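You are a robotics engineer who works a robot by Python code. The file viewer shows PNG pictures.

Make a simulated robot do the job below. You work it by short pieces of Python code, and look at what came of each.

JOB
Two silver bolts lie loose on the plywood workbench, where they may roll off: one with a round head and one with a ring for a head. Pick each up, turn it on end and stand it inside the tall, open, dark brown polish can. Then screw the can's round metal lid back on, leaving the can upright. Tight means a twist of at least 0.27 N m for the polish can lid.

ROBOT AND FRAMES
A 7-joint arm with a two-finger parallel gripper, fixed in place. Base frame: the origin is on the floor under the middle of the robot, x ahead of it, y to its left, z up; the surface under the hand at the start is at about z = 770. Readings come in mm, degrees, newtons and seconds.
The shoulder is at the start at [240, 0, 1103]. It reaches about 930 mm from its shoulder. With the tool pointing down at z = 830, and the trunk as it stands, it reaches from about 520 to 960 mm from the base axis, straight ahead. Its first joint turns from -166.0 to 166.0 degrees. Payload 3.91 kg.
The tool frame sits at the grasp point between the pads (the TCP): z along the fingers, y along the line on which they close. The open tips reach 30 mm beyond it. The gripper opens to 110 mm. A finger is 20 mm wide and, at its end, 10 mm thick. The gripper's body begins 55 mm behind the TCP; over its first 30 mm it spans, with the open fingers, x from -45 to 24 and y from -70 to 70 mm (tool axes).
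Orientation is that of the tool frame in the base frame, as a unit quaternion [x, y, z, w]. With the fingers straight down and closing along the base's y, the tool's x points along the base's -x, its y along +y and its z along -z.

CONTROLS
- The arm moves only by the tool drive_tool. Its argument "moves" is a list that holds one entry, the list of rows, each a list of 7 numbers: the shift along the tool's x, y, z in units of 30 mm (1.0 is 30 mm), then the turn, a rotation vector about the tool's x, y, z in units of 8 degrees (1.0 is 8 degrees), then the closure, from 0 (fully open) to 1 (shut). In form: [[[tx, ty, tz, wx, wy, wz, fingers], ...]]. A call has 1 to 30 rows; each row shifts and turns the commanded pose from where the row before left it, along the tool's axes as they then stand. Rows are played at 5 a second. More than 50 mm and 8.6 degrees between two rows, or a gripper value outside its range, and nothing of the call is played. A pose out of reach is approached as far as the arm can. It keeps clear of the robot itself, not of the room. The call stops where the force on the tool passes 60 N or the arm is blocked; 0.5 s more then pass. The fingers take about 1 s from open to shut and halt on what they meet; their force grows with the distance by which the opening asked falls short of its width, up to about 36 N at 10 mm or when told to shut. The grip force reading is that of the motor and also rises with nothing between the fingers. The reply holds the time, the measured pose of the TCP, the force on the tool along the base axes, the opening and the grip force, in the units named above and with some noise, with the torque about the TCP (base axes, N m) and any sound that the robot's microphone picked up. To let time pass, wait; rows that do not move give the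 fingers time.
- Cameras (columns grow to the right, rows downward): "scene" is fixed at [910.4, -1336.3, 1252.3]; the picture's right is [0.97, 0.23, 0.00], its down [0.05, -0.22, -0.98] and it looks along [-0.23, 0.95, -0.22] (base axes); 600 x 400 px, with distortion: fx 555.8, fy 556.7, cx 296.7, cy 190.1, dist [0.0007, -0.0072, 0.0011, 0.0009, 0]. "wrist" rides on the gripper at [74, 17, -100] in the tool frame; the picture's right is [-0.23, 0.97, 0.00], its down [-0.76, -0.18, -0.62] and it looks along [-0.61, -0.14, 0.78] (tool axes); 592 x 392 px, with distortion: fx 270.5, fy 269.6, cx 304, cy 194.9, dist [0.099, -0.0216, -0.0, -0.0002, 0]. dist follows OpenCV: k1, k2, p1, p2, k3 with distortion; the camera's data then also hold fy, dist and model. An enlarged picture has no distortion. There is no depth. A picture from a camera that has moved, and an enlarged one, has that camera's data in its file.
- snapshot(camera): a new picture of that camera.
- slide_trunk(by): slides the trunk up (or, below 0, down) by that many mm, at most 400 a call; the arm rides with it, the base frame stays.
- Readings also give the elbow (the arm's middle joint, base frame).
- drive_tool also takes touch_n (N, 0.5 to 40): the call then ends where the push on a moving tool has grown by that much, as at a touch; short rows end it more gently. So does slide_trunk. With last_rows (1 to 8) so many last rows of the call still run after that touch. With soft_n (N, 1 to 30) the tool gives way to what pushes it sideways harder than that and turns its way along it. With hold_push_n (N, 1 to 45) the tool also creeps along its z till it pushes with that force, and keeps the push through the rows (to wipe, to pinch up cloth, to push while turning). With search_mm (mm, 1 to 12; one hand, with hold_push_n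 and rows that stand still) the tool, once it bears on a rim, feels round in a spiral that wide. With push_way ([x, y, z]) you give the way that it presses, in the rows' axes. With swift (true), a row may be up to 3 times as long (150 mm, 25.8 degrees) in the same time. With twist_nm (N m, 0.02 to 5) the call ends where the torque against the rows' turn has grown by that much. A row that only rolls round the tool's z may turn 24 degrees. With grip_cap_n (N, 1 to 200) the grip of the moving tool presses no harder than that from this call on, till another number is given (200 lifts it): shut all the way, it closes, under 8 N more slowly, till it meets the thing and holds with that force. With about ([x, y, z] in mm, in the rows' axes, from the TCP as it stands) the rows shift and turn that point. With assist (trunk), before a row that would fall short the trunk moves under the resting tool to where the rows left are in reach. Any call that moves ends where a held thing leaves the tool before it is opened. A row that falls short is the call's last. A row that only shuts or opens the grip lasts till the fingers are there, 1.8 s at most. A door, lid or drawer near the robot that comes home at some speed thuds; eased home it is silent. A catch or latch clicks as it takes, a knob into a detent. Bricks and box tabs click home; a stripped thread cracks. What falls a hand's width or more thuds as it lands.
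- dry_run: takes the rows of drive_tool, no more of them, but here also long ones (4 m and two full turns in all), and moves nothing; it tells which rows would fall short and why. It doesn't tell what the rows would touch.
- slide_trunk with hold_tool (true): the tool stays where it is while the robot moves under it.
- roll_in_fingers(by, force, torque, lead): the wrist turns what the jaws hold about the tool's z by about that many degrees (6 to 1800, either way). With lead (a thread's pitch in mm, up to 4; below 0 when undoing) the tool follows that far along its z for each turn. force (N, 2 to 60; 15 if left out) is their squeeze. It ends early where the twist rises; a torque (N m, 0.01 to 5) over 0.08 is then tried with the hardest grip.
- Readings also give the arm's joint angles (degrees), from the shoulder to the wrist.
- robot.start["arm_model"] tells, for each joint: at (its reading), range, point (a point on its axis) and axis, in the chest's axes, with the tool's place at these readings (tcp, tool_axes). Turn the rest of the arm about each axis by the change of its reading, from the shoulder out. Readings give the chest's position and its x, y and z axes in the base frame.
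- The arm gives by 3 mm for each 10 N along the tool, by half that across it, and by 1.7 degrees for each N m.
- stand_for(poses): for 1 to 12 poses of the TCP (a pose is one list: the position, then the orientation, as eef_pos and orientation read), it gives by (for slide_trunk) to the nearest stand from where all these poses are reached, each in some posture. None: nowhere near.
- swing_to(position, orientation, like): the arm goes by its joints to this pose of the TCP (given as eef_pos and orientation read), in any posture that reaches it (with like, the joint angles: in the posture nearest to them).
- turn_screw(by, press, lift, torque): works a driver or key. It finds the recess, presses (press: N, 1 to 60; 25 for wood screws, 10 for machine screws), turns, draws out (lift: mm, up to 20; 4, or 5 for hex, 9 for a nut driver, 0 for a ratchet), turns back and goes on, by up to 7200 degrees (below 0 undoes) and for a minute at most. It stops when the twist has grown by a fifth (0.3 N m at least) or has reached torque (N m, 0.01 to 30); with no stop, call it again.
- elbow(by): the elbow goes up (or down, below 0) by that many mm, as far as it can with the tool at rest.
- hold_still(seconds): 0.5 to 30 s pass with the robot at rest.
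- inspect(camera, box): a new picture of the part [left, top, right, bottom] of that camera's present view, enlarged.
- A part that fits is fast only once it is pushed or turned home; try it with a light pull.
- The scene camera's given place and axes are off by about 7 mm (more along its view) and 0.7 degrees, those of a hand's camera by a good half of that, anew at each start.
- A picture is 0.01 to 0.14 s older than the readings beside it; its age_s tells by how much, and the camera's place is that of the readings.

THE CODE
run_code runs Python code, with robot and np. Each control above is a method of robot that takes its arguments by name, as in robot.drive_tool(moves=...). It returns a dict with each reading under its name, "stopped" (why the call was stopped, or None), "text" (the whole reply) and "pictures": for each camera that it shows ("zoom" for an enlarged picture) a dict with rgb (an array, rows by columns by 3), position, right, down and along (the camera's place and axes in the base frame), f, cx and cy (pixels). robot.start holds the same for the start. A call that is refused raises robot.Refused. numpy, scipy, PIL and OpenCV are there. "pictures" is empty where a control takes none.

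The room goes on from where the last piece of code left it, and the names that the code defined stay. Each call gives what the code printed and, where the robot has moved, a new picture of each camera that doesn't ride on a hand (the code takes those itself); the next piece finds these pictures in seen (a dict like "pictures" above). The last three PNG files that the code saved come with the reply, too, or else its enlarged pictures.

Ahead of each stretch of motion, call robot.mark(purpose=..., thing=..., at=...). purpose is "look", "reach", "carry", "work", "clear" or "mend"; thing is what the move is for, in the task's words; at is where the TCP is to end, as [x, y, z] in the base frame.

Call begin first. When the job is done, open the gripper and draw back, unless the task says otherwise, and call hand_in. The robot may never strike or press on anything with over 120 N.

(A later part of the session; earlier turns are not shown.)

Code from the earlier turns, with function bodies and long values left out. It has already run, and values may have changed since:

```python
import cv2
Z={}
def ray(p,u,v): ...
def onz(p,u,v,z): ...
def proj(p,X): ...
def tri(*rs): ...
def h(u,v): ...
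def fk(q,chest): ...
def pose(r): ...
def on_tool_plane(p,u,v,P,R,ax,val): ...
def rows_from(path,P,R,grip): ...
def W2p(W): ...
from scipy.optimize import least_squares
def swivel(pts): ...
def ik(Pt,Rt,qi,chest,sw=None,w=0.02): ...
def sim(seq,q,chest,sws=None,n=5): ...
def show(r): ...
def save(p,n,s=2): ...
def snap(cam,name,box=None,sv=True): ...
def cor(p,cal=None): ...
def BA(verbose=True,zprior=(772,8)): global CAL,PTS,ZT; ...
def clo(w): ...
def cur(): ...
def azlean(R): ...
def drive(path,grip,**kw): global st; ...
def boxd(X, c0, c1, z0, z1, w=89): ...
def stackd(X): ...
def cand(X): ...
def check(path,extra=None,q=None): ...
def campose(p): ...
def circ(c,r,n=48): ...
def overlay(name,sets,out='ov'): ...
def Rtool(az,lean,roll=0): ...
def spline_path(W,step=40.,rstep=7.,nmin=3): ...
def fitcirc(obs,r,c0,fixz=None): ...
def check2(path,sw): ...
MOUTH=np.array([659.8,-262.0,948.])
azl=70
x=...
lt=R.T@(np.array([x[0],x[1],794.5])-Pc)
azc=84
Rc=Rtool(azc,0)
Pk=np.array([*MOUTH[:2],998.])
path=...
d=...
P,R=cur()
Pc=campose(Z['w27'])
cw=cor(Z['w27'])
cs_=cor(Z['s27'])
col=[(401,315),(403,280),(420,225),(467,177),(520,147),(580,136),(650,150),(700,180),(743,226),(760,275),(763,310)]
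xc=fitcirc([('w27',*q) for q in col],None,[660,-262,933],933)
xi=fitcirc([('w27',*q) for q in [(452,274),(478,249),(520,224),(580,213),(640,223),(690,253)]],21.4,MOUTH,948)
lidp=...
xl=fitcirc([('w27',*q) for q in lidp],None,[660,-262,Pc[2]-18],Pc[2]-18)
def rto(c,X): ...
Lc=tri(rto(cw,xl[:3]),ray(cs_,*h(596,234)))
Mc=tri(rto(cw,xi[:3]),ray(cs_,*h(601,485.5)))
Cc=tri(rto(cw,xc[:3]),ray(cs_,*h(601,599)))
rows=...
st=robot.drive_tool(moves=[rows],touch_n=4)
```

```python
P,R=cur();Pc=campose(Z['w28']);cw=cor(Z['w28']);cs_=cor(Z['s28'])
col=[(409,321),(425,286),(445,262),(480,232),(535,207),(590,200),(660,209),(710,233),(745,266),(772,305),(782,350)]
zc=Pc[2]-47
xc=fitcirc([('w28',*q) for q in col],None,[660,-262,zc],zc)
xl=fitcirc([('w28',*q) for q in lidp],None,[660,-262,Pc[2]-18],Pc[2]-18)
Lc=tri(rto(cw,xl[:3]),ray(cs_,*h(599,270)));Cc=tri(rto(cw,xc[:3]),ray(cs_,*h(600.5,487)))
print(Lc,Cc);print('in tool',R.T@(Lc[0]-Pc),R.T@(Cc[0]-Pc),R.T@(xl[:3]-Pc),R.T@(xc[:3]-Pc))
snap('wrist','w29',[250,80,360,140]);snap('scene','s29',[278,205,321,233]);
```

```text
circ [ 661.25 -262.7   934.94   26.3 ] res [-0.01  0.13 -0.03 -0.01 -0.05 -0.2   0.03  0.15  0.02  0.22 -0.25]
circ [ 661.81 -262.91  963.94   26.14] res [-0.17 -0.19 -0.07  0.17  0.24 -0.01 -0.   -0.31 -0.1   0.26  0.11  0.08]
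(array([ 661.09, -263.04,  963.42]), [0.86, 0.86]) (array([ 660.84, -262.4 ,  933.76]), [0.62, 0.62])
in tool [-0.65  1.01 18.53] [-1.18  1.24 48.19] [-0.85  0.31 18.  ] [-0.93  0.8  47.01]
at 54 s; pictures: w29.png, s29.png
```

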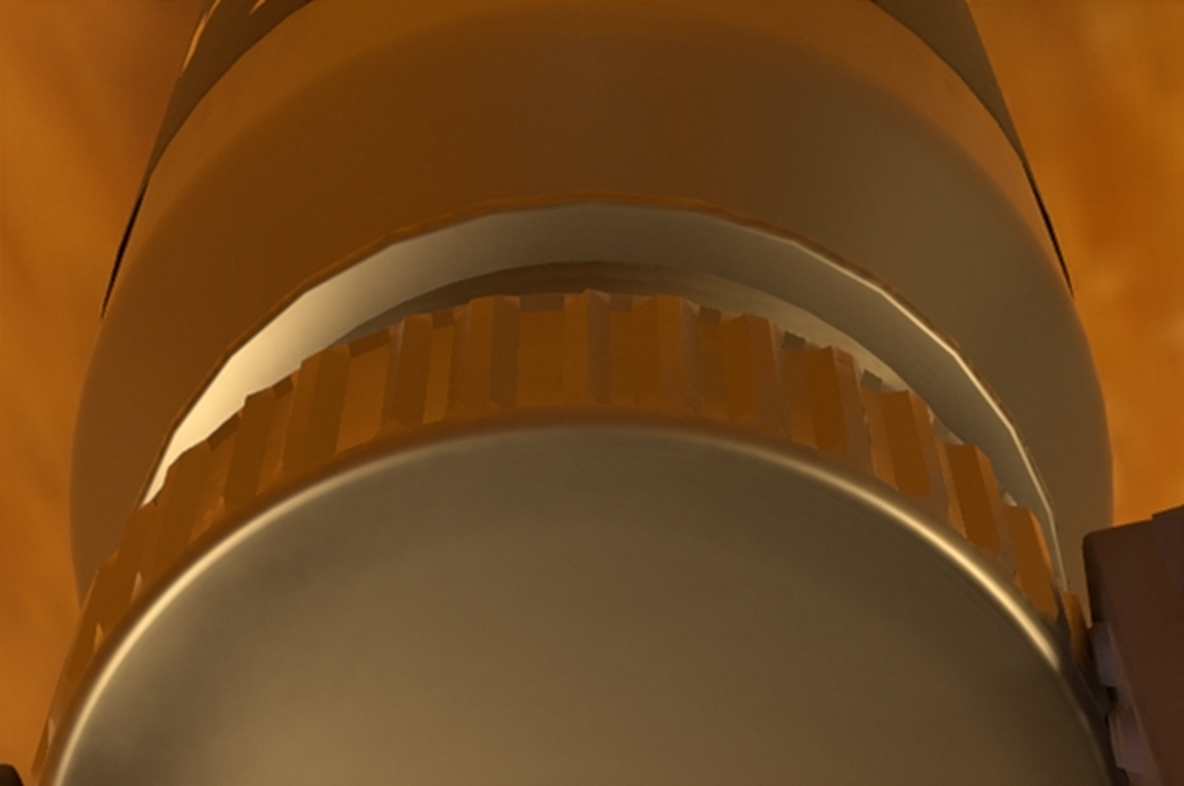

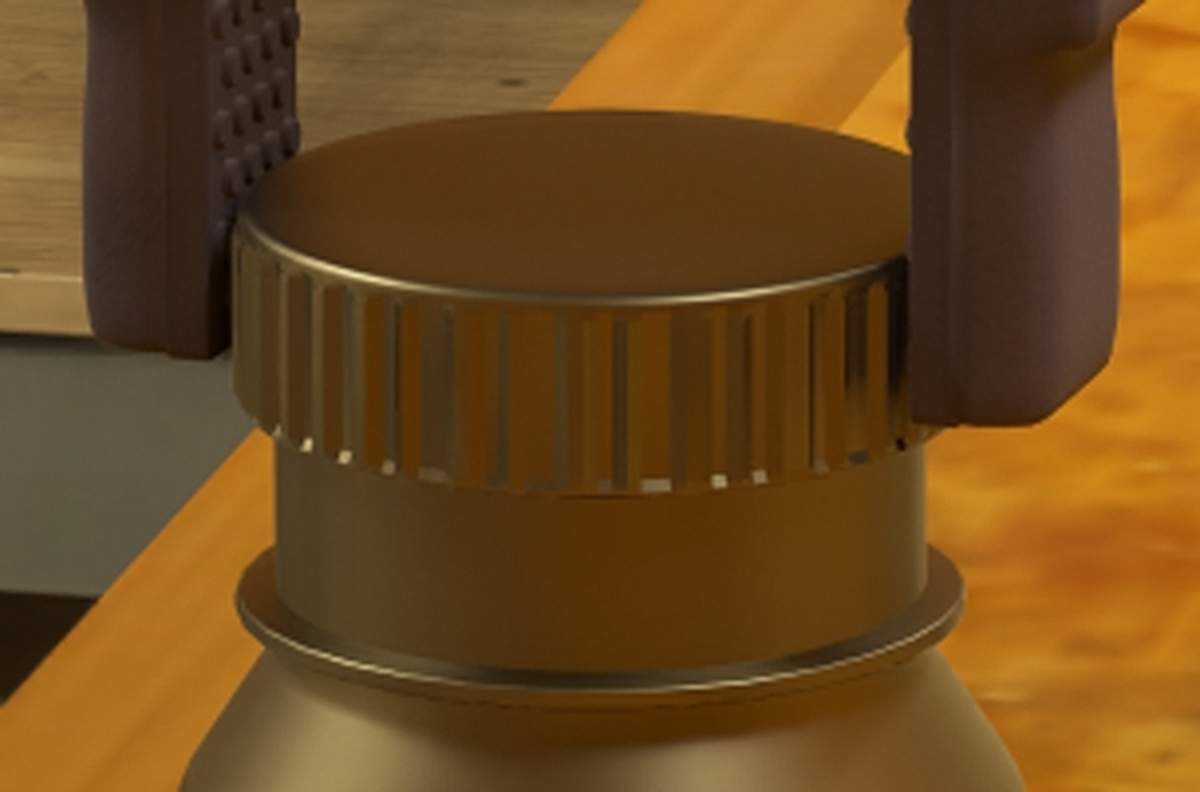

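```python
def fit3(obs,r,c0):
    def f(x): return np.array([np.linalg.norm(onz(cor(Z[k]),*h(u,v),x[2])[:2]+(OFF if k[0]=='s' else 0)-x[:2])-r for k,u,v in obs])*np.array([.3 if k[0]=='s' else 1 for k,u,v in obs])
    s=least_squares(f,c0);print(s.x,s.fun);return s.x
OFF=np.array([1.4,0.3])
c=cor(Z['s29']);dep=(np.array([661,-262,940])-c['position'])@c['along'];k=dep/c['f']/2;print('neck',653*k,'collar',729*k)
c=cor(Z['slid']);o,d1=ray(c,*h(218,400));o,d2=ray(c,*h(959,400));a=abs(np.arctan2(d1[1],d1[0])-np.arctan2(d2[1],d2[0]));rl=np.sin(a/2)*np.linalg.norm(o[:2]-[599.1,-499]);print('lid dia',2*rl)
Cc=fit3([('w29',*q) for q in [(143,498),(175,432),(230,358),(305,291),(395,241),(492,211),(595,203),(700,210),(795,241),(882,288),(957,353),(1015,433),(1053,522)]]+[('s29',*q) for q in [(270,636),(350,665),(470,685),(600,691),(730,685),(850,663),(930,632)]],729*k/2-0.15,[661,-262,934])
Nb=fit3([('w29',*q) for q in [(345,337),(430,291),(510,268),(595,262),(680,268),(760,290)]]+[('s29',*q) for q in [(350,647),(470,668),(600,674),(730,667),(850,645)]],653*k/2,[661,-262,934])
Lb=fit3([('w29',*q) for q in [(108,560),(145,505),(188,450),(250,396),(320,353),(410,317),(495,296),(590,290),(668,296),(750,315),(828,349),(903,391),(968,445),(1026,507)]]+[('s29',*q) for q in [(285,447),(365,473),(460,488),(580,495),(690,492),(790,480),(880,457)]],rl,[661,-262,949])
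print(R.T@(Cc-Lb),R.T@(Nb-Lb))
```

```text
neck 48.437813219202084 collar 54.07529224624551
lid dia 55.241042697486954
[ 661.59 -261.49  933.11] [ 0.03 -0.01 -0.02  0.02  0.02  0.01 -0.12  0.06 -0.01  0.02  0.02 -0.03 -0.04  0.14  0.07 -0.01 -0.06  0.   -0.03 -0.01]
[ 661.54 -261.19  933.45] [-0.03  0.06  0.05 -0.07 -0.01 -0.02  0.21 -0.01 -0.13 -0.07  0.1 ]
[ 662.24 -261.73  948.29] [-0.07 -0.15  0.01  0.05  0.05  0.03  0.1   0.08  0.08  0.03 -0.16 -0.12 -0.16 -0.01  0.09  0.14  0.1   0.05 -0.   -0.11 -0.31]
[-0.13  0.63 15.19] [-0.42  0.71 14.85]
at 54 s; pictures: none, as the robot has not moved
```

```python
rows=[[-.35/30,.7/30,-.3/30,0,0,0,1],[0,0,.5/30,0,0,0,1]]+[[0,0,1.3/30,0,0,0,1]]*12
st=robot.drive_tool(moves=[rows],touch_n=5);show(st)
snap('wrist','w30',[250,80,360,140]);snap('scene','s30',[278,205,321,233]);print(campose(Z['w30']))
```

```text
{'stopped': "stopped in row 12: the force on the tool changed by as much as was asked; the commanded pose now lies on the row's line, as far along as the tool got", 't': 56.5, 'eef_pos': [659.8, -263.9, 972.9], 'orientation': [-0.669, 0.743, 0.001, 0.0], 'force': [-0.2, 0.4, 1.0], 'wrist_torque': [0.02, -0.02, 0.03], 'grip_width': 52.7, 'grasp_force': 35.9, 'joint angles': [-20.3, 107.5, 92.9, 103.5, -106.5, -83.5, -165.7], 'elbow': [572.8, 82.5, 1210.2], 'chest position': [140.4, -0.4, 1101.9]}
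["joints allow a turn about the tool's z of: [340.0, -10.0]", "stopped in row 12: the force on the tool changed by as much as was asked; the commanded pose now lies on the row's line, as far along as the tool got"]
[ 659.81 -262.92  972.57]
at 57 s; pictures: scene, w30.png, s30.png
```

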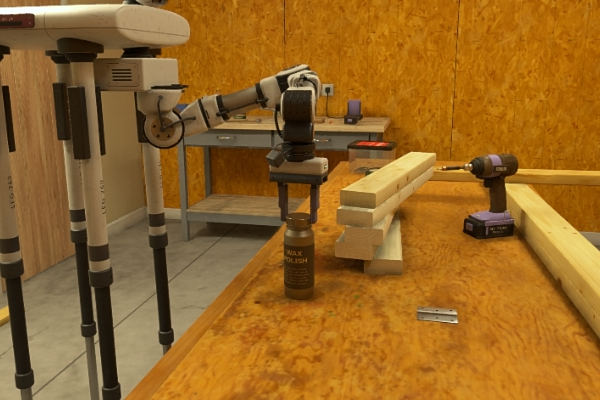

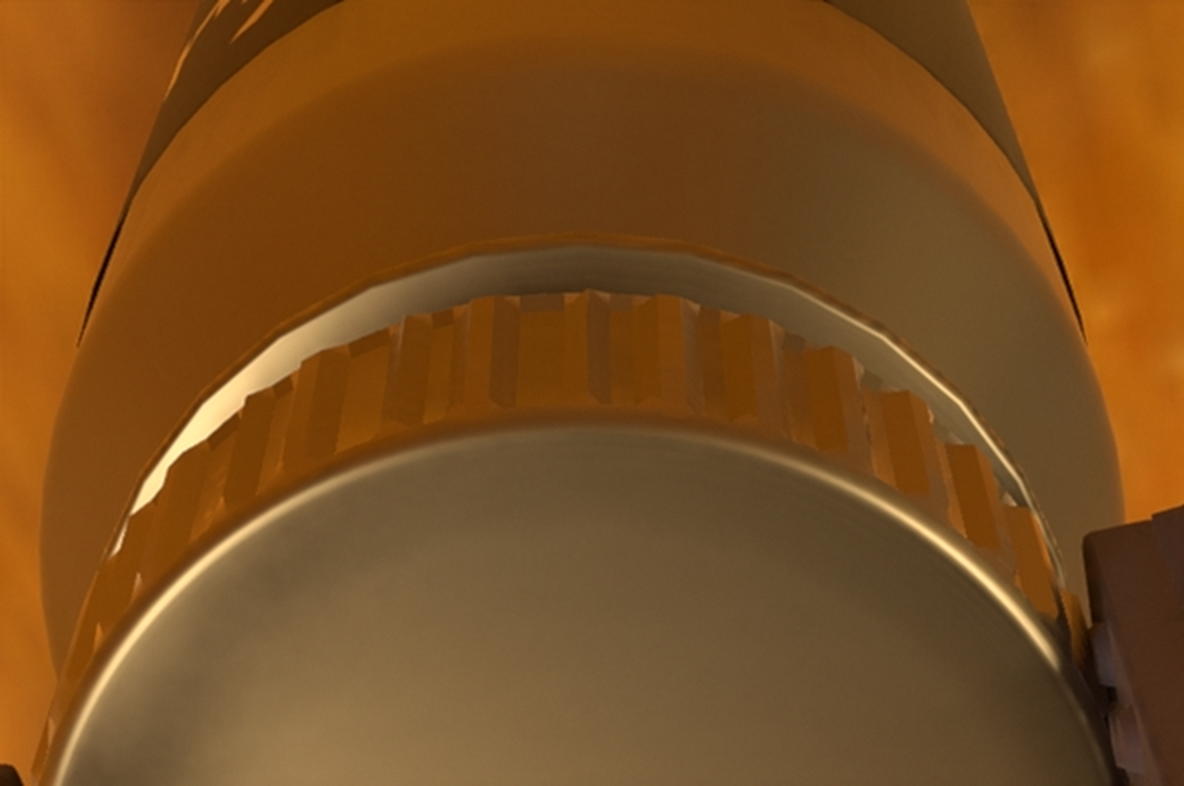

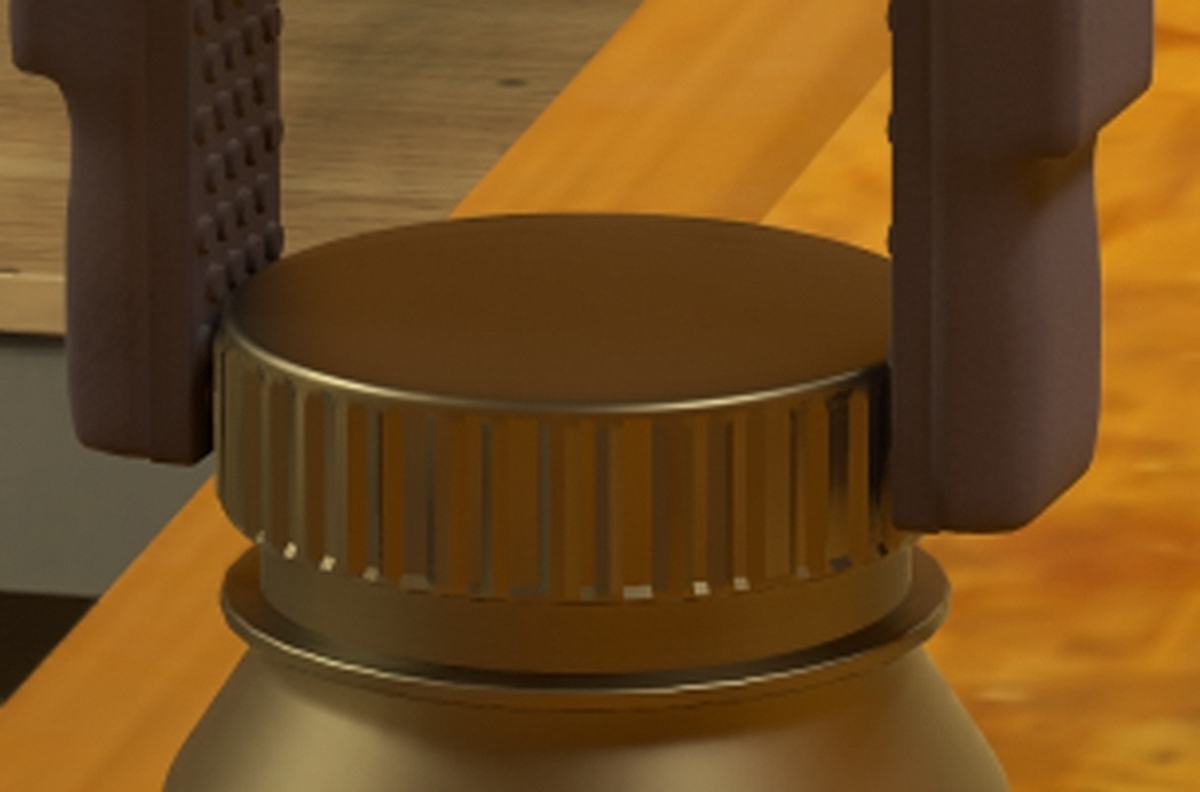

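```python
p=snap('scene','s31',[240,185,360,305])
def shift(a,b,box):
    x0,y0,x1,y1=box
    A=cv2.cvtColor(Z[a]['rgb'],cv2.COLOR_RGB2GRAY).astype(np.float32);B=cv2.cvtColor(Z[b]['rgb'],cv2.COLOR_RGB2GRAY).astype(np.float32)
    A=cv2.resize(A,None,fx=4,fy=4,interpolation=cv2.INTER_CUBIC);B=cv2.resize(B,None,fx=4,fy=4,interpolation=cv2.INTER_CUBIC)
    m=cv2.matchTemplate(B[4*y0-24:4*y1+24,4*x0-24:4*x1+24],A[4*y0:4*y1,4*x0:4*x1],cv2.TM_CCOEFF_NORMED);_,v,_,l=cv2.minMaxLoc(m)
    return ((np.array(l)-24)/4/1.575).round(2),round(v,2)
for n,b in dict(shoulderR=(335,150,360,185),midR=(340,270,360,340),footR=(325,345,358,385),footL=(240,345,275,385),wood=(420,150,520,250)).items(): print(n,shift('s23','s31',b))
```

```text
shoulderR (array([-1.11,  0.  ]), 0.99)
midR (array([-1.43,  0.  ]), 0.99)
footR (array([-1.43, -0.16]), 0.98)
footL (array([-0.95,  0.  ]), 0.99)
wood (array([0., 0.]), 1.0)
at 57 s; pictures: s31.png
```

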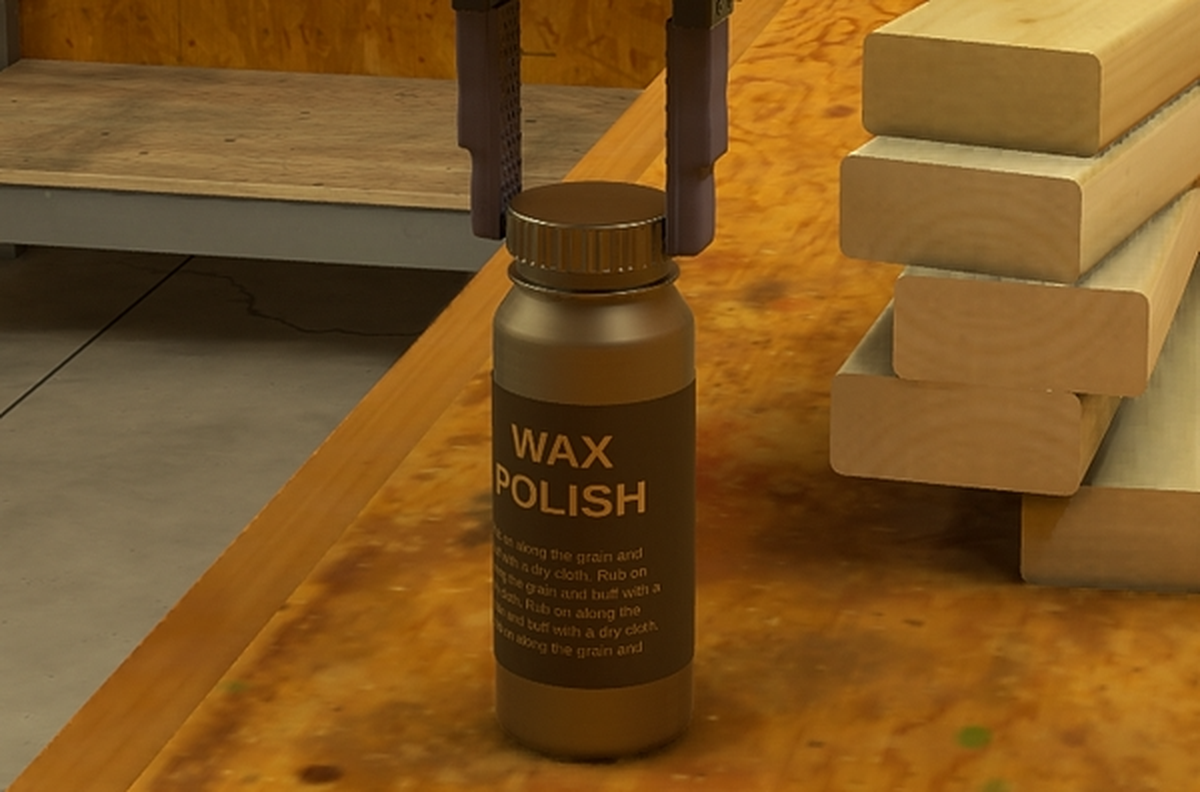

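```python
robot.mark(purpose='work',thing='lid of the polish can',at=[659.8,-263.5,968.])
rows=[[0,0,0,0,0,a/8,1] for a in [0,0,4,9,13,15,15,15,13,6]]
st=robot.drive_tool(moves=[rows],hold_push_n=15,twist_nm=0.2);show(st);print(azlean(cur()[1]))
snap('wrist','w32',[180,45,430,225]);snap('scene','s32z',[278,205,321,233]);snap('scene','s32',[240,185,360,305]);
print('label',shift('s31','s32',(255,208,330,262)))
```

```text
{'stopped': None, 't': 59.0, 'eef_pos': [660.5, -263.7, 972.2], 'orientation': [0.051, 0.999, 0.001, -0.001], 'force': [0.6, 2.4, 12.8], 'wrist_torque': [0.11, 0.01, 0.04], 'grip_width': 52.7, 'grasp_force': 36.1, 'joint angles': [-20.1, 98.4, 86.0, 103.3, -99.2, -92.2, -77.9], 'elbow': [586.9, 87.7, 1156.0], 'chest position': [138.8, 0.5, 1102.9]}
["joints allow a turn about the tool's z of: [250.0, -100.0]"]
(np.float64(-5.845059263254799), np.float64(-0.12024902690657142))
label (array([-0.79,  0.32]), 0.93)
at 59 s; pictures: scene, w32.png, s32z.png, s32.png
```

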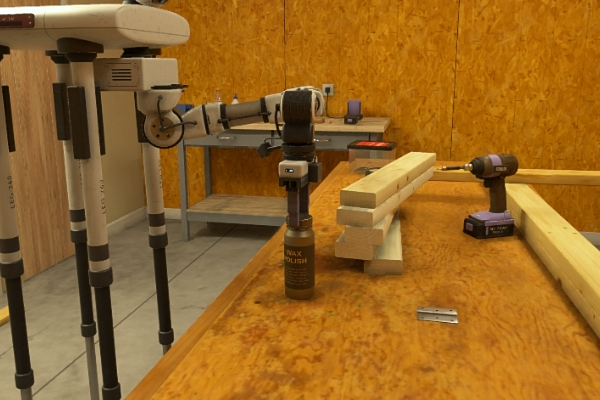

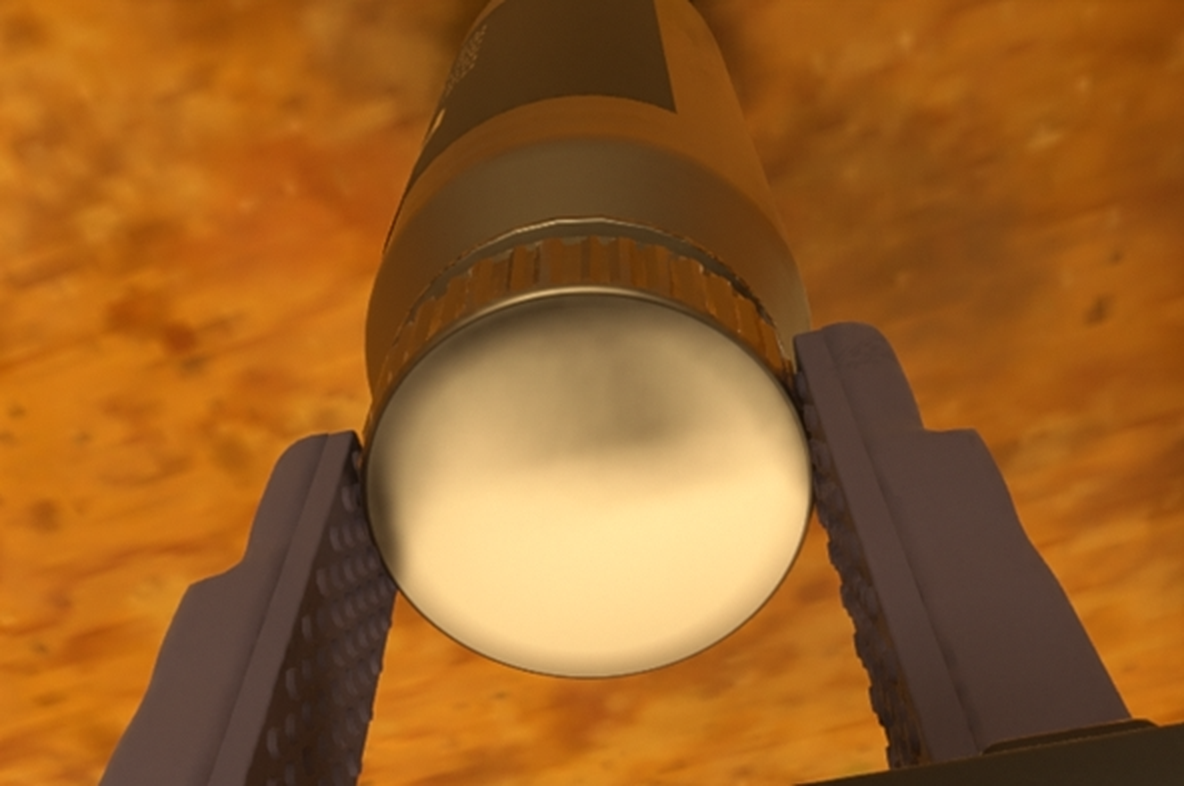

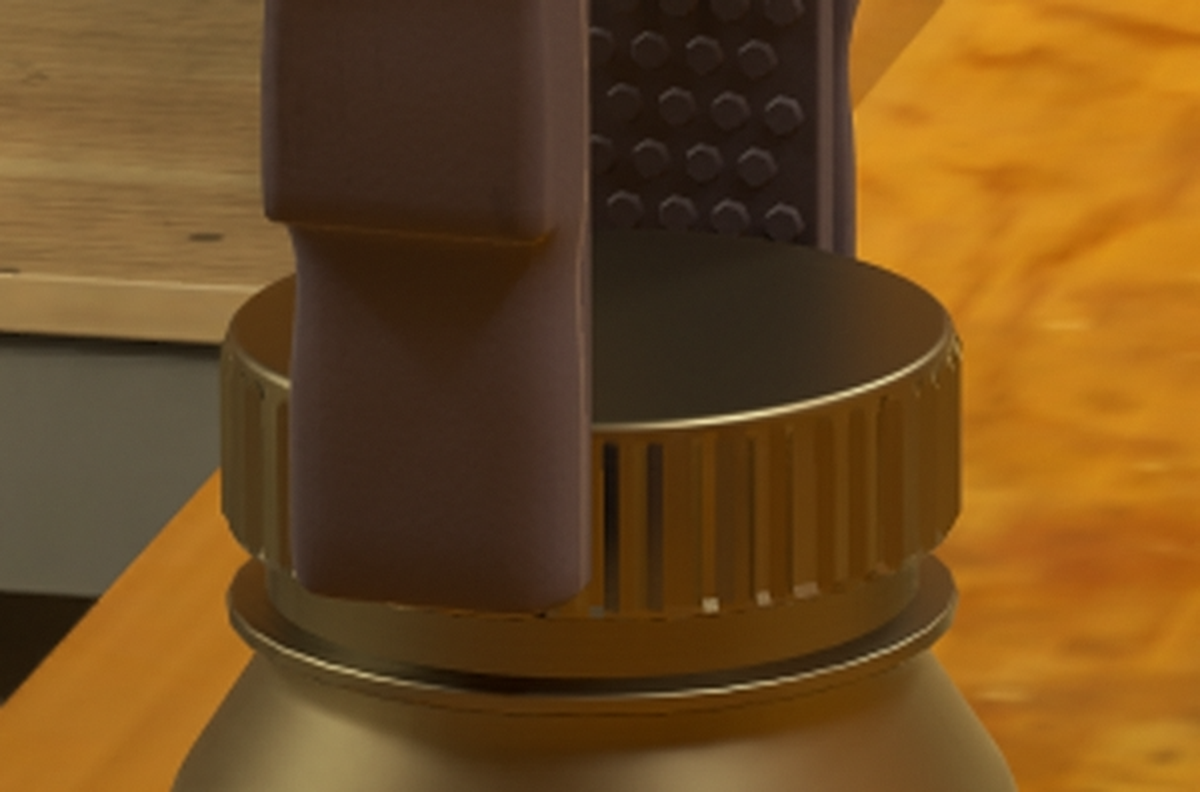

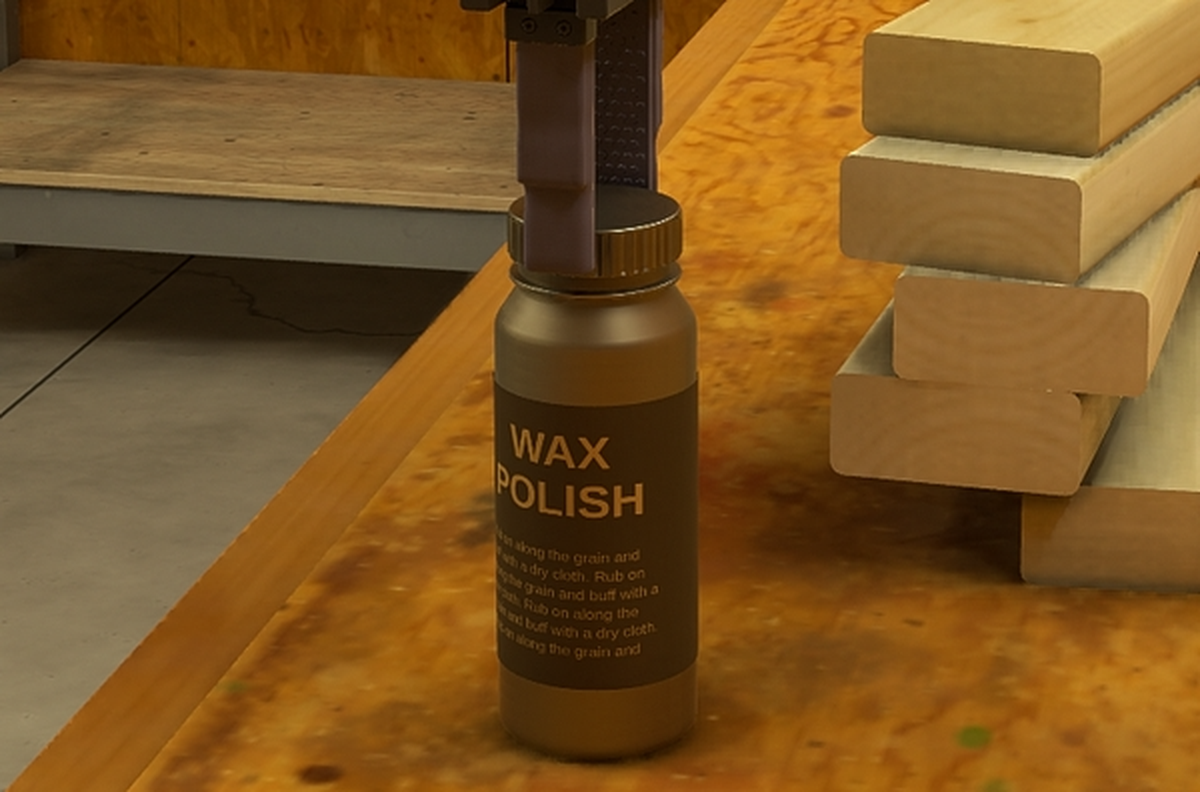

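```python
rows=[[0,0,0,0,0,a/8,1] for a in [5,11]+[15]*7+[12]*4+[9]*7+[6,3]]
print(sum(r[5] for r in rows)*8,robot.dry_run(moves=[rows])['text'])
st=robot.drive_tool(moves=[rows],hold_push_n=20,twist_nm=0.15);show(st);print(azlean(cur()[1]))
snap('wrist','w33',[180,45,430,225]);snap('scene','s33z',[278,205,321,233]);snap('scene','s33',[240,185,360,305]);
print('label',shift('s31','s33',(255,208,330,262)))
```

```text
241.0 every row is in reach
{'stopped': None, 't': 65.0, 'eef_pos': [659.0, -263.9, 969.3], 'orientation': [0.835, -0.551, 0.002, 0.0], 'force': [-0.7, -0.6, 18.5], 'wrist_torque': [0.0, 0.09, 0.14], 'grip_width': 52.7, 'grasp_force': 36.1, 'joint angles': [-18.6, 86.7, 77.1, 103.6, -89.7, -103.2, 162.1], 'elbow': [593.9, 81.6, 1089.0], 'chest position': [138.3, 0.6, 1103.0]}
["joints allow a turn about the tool's z of: [10.0, -330.0]"]
(np.float64(113.16014814580161), np.float64(-0.1912104821444471))
label (array([-2.38, -0.48]), 0.03)
at 65 s; pictures: scene, w33.png, s33z.png, s33.png
```

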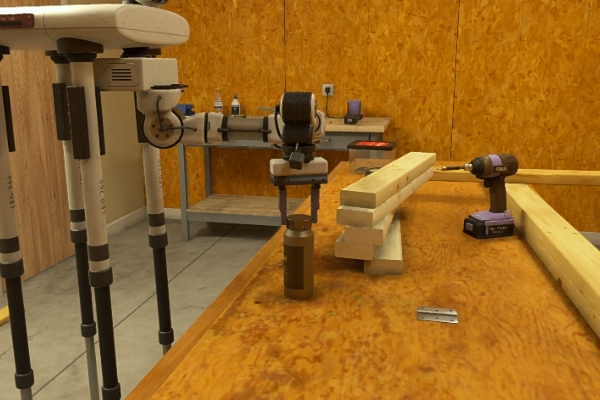

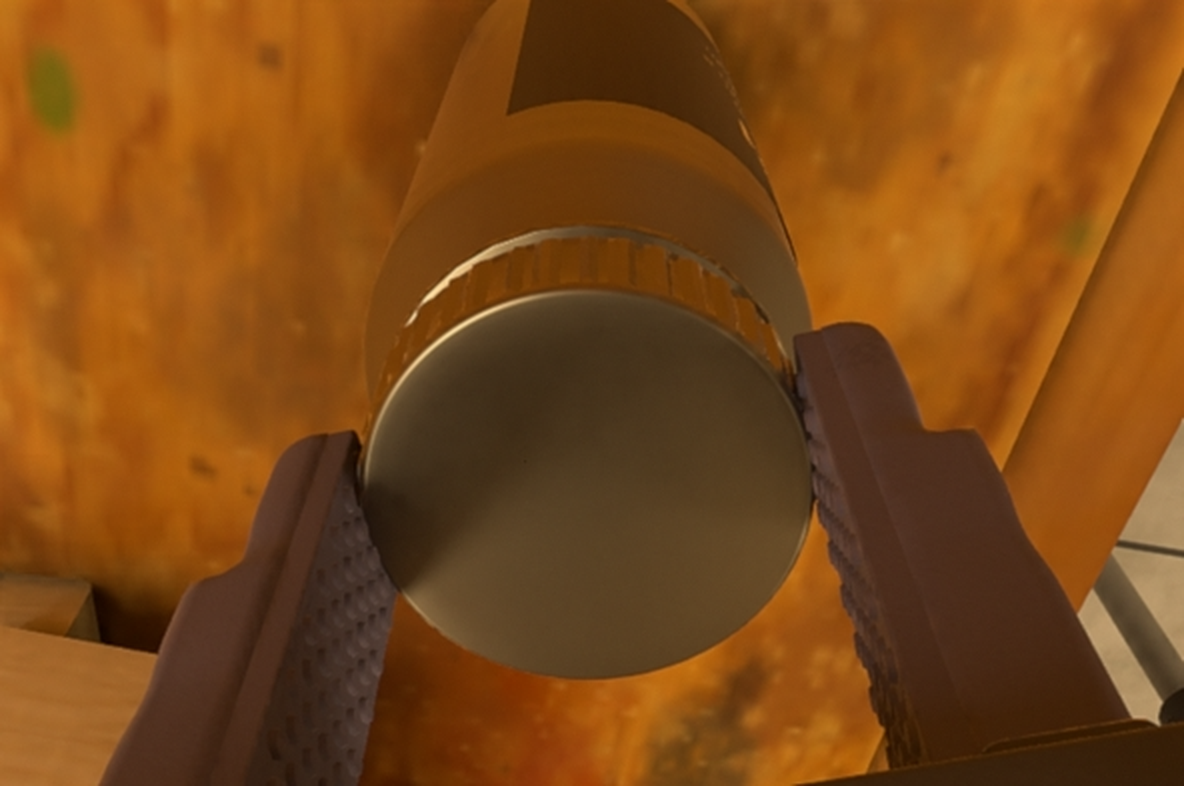

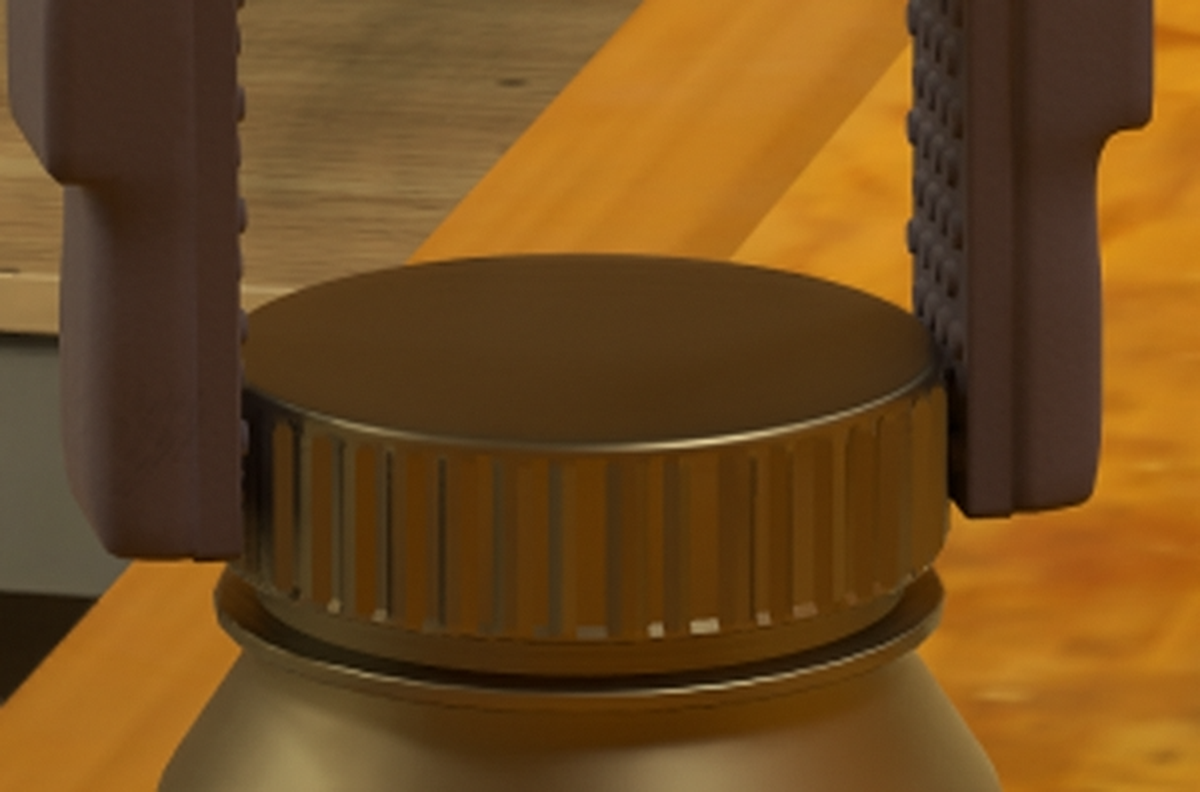

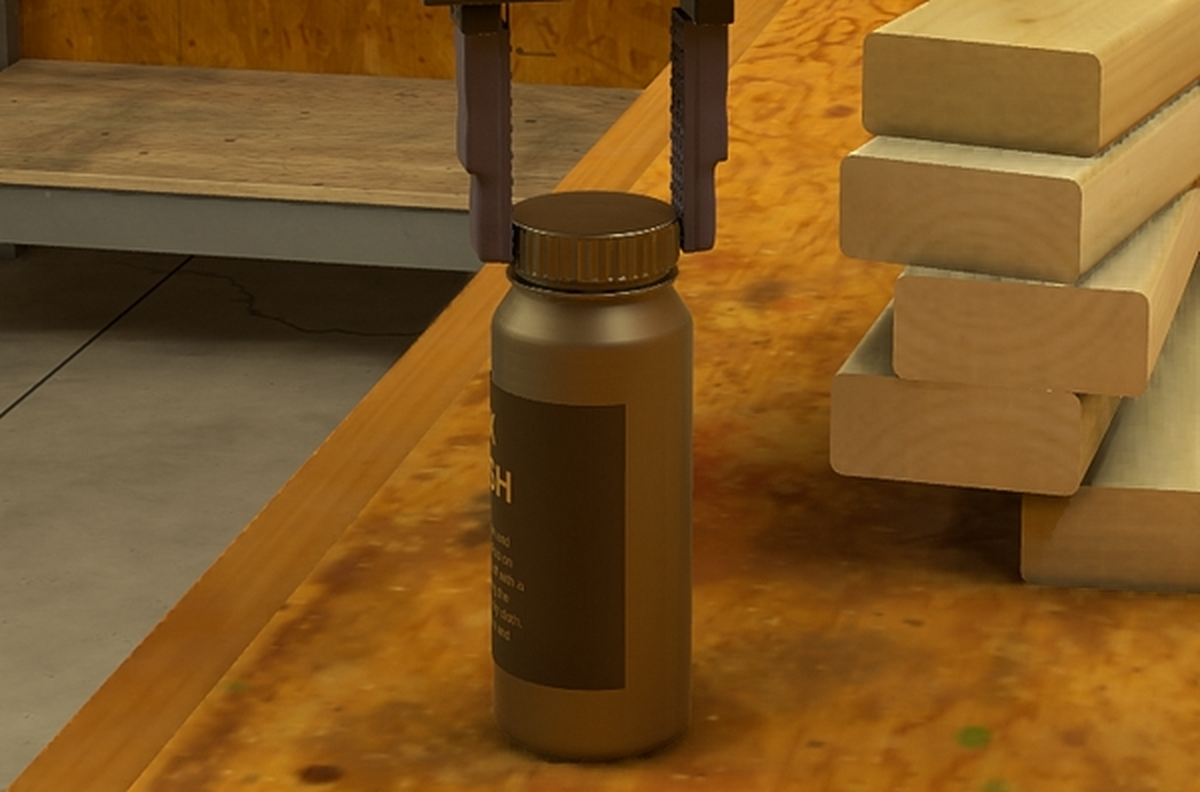

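```python
rows=[[0,0,0,0,0,-a/8,1] for a in [0,0,0,5,12,18,20,20,15,8,3]]
print(sum(r[5] for r in rows)*8)
st=robot.drive_tool(moves=[rows],hold_push_n=1);show(st);print(azlean(cur()[1]))
snap('wrist','w34',[180,45,430,225]);snap('scene','s34z',[278,205,321,233]);snap('scene','s34',[240,185,360,305]);
```

```text
-101.0
{'stopped': None, 't': 67.5, 'eef_pos': [659.2, -263.7, 969.4], 'orientation': [0.956, 0.293, 0.003, -0.001], 'force': [0.2, 0.9, 1.3], 'wrist_torque': [0.11, 0.0, -0.02], 'grip_width': 52.7, 'grasp_force': 35.8, 'joint angles': [-17.6, 83.4, 74.1, 103.7, -86.9, -107.2, 61.3], 'elbow': [592.7, 77.5, 1068.3], 'chest position': [139.9, -0.2, 1102.2]}
["joints allow a turn about the tool's z of: [110.0, -230.0]"]
(np.float64(-145.92090185661183), np.float64(-0.3623006122094342))
at 68 s; pictures: scene, w34.png, s34z.png, s34.png
```

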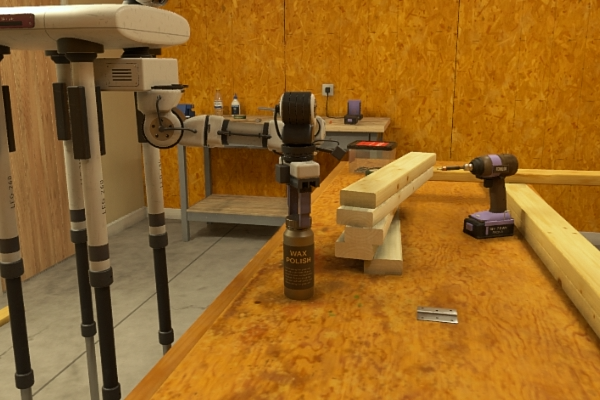

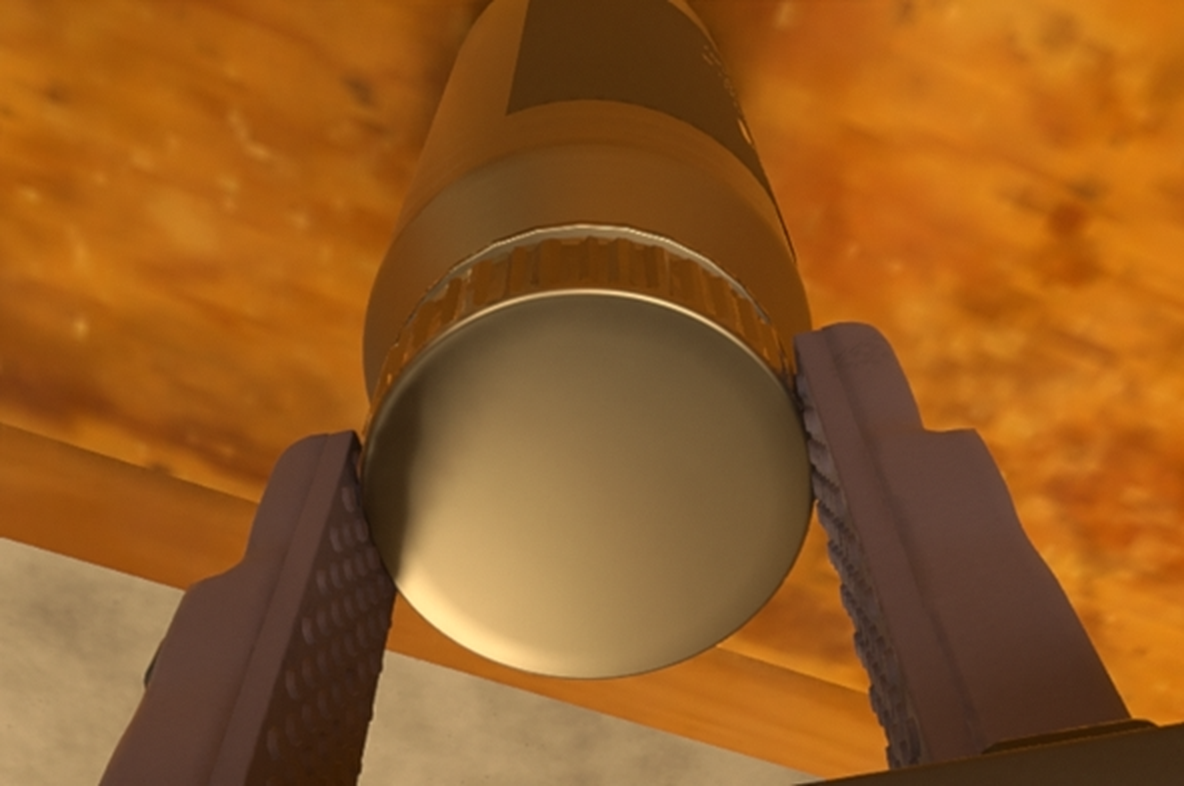

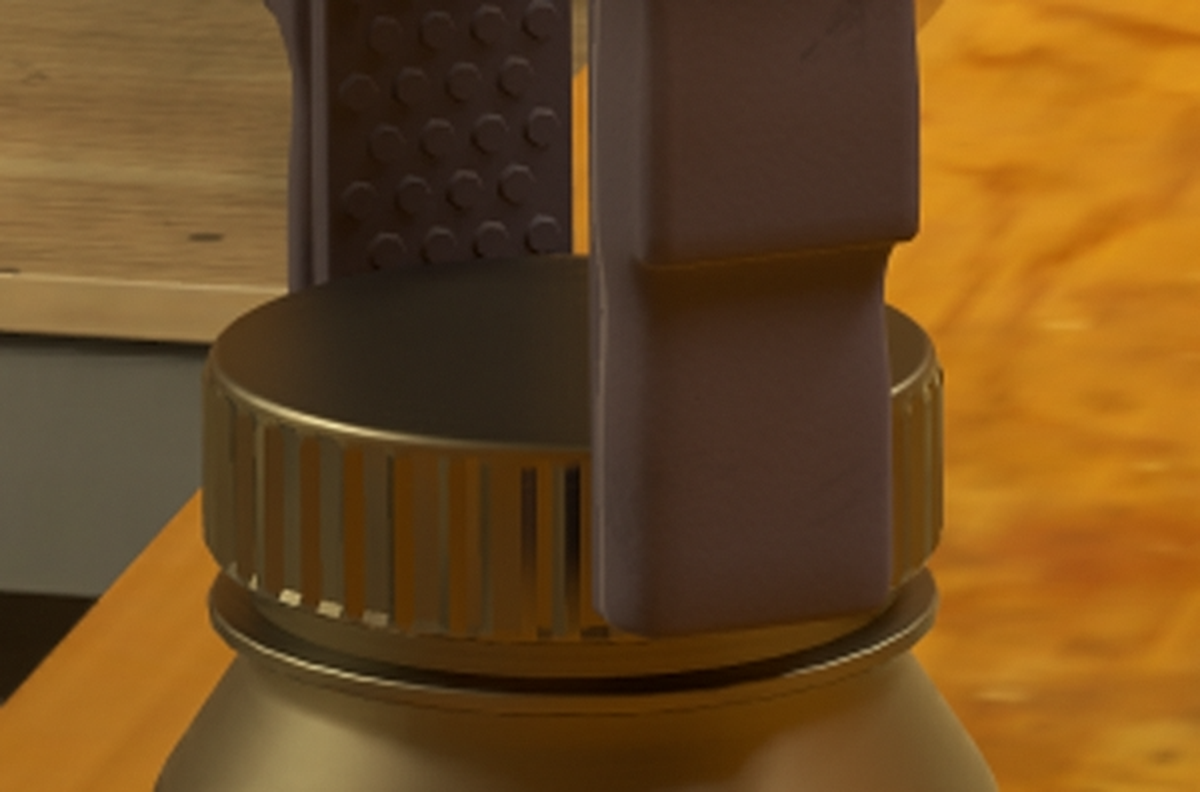

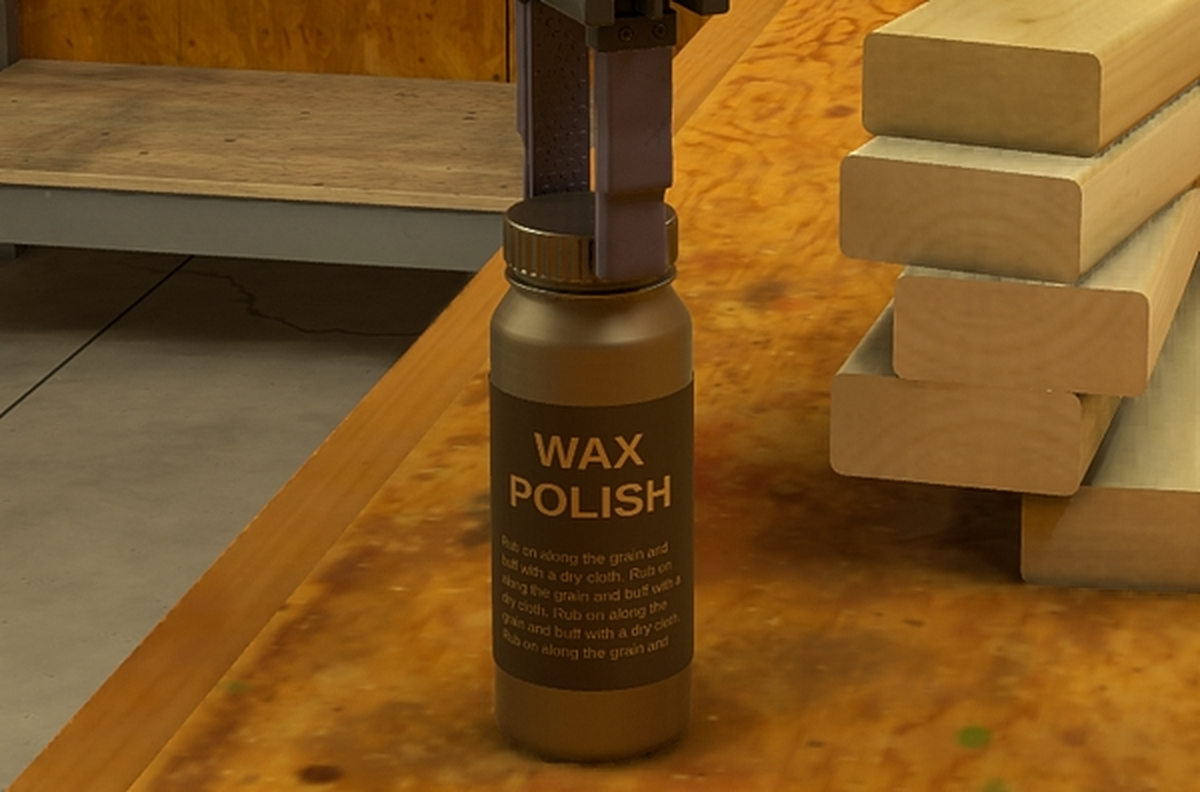

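```python
st=robot.drive_tool(moves=[[[0,0,d/30,0,0,0,1] for d in (2,3,3,2.5)]]);show(st)
assert st['stopped'] is None and 20<st['force'][2]<50
rows=[[0,0,0,0,0,a/8,1] for a in [0,0,2]+[3]*11]
st=robot.drive_tool(moves=[rows],hold_push_n=44,twist_nm=0.38);show(st);print(azlean(cur()[1]))
snap('wrist','w35',[180,45,430,225]);snap('scene','s35z',[278,205,321,233]);snap('scene','s35',[240,185,360,305]);
```

```text
{'stopped': None, 't': 68.7, 'eef_pos': [659.2, -263.8, 969.2], 'orientation': [0.957, 0.291, 0.003, -0.001], 'force': [-1.3, 0.8, 23.9], 'wrist_torque': [0.12, 0.1, -0.01], 'grip_width': 52.7, 'grasp_force': 36.3, 'joint angles': [-19.0, 89.8, 79.4, 103.5, -92.0, -100.6, 61.4], 'elbow': [592.9, 80.8, 1108.0], 'chest position': [138.0, 0.4, 1102.5]}
["joints allow a turn about the tool's z of: [110.0, -230.0]"]
{'stopped': 'stopped in row 8: the torque grew by the amount asked; the commanded pose is now the measured one', 't': 71.3, 'eef_pos': [662.9, -263.9, 956.2], 'orientation': [0.984, 0.179, 0.005, 0.003], 'force': [0.7, -1.0, 2.0], 'wrist_torque': [-0.04, -0.16, 0.02], 'grip_width': 52.8, 'grasp_force': 35.3, 'joint angles': [-19.2, 88.1, 79.7, 103.9, -90.2, -100.2, 74.9], 'elbow': [591.1, 84.3, 1094.2], 'chest position': [139.9, 0.1, 1100.6]}
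["joints allow a turn about the tool's z of: [90.0, -250.0]", 'stopped in row 8: the torque grew by the amount asked; the commanded pose is now the measured one']
(np.float64(-159.3819902220368), np.float64(-0.5021247427101929))
at 71 s; pictures: scene, w35.png, s35z.png, s35.png
```

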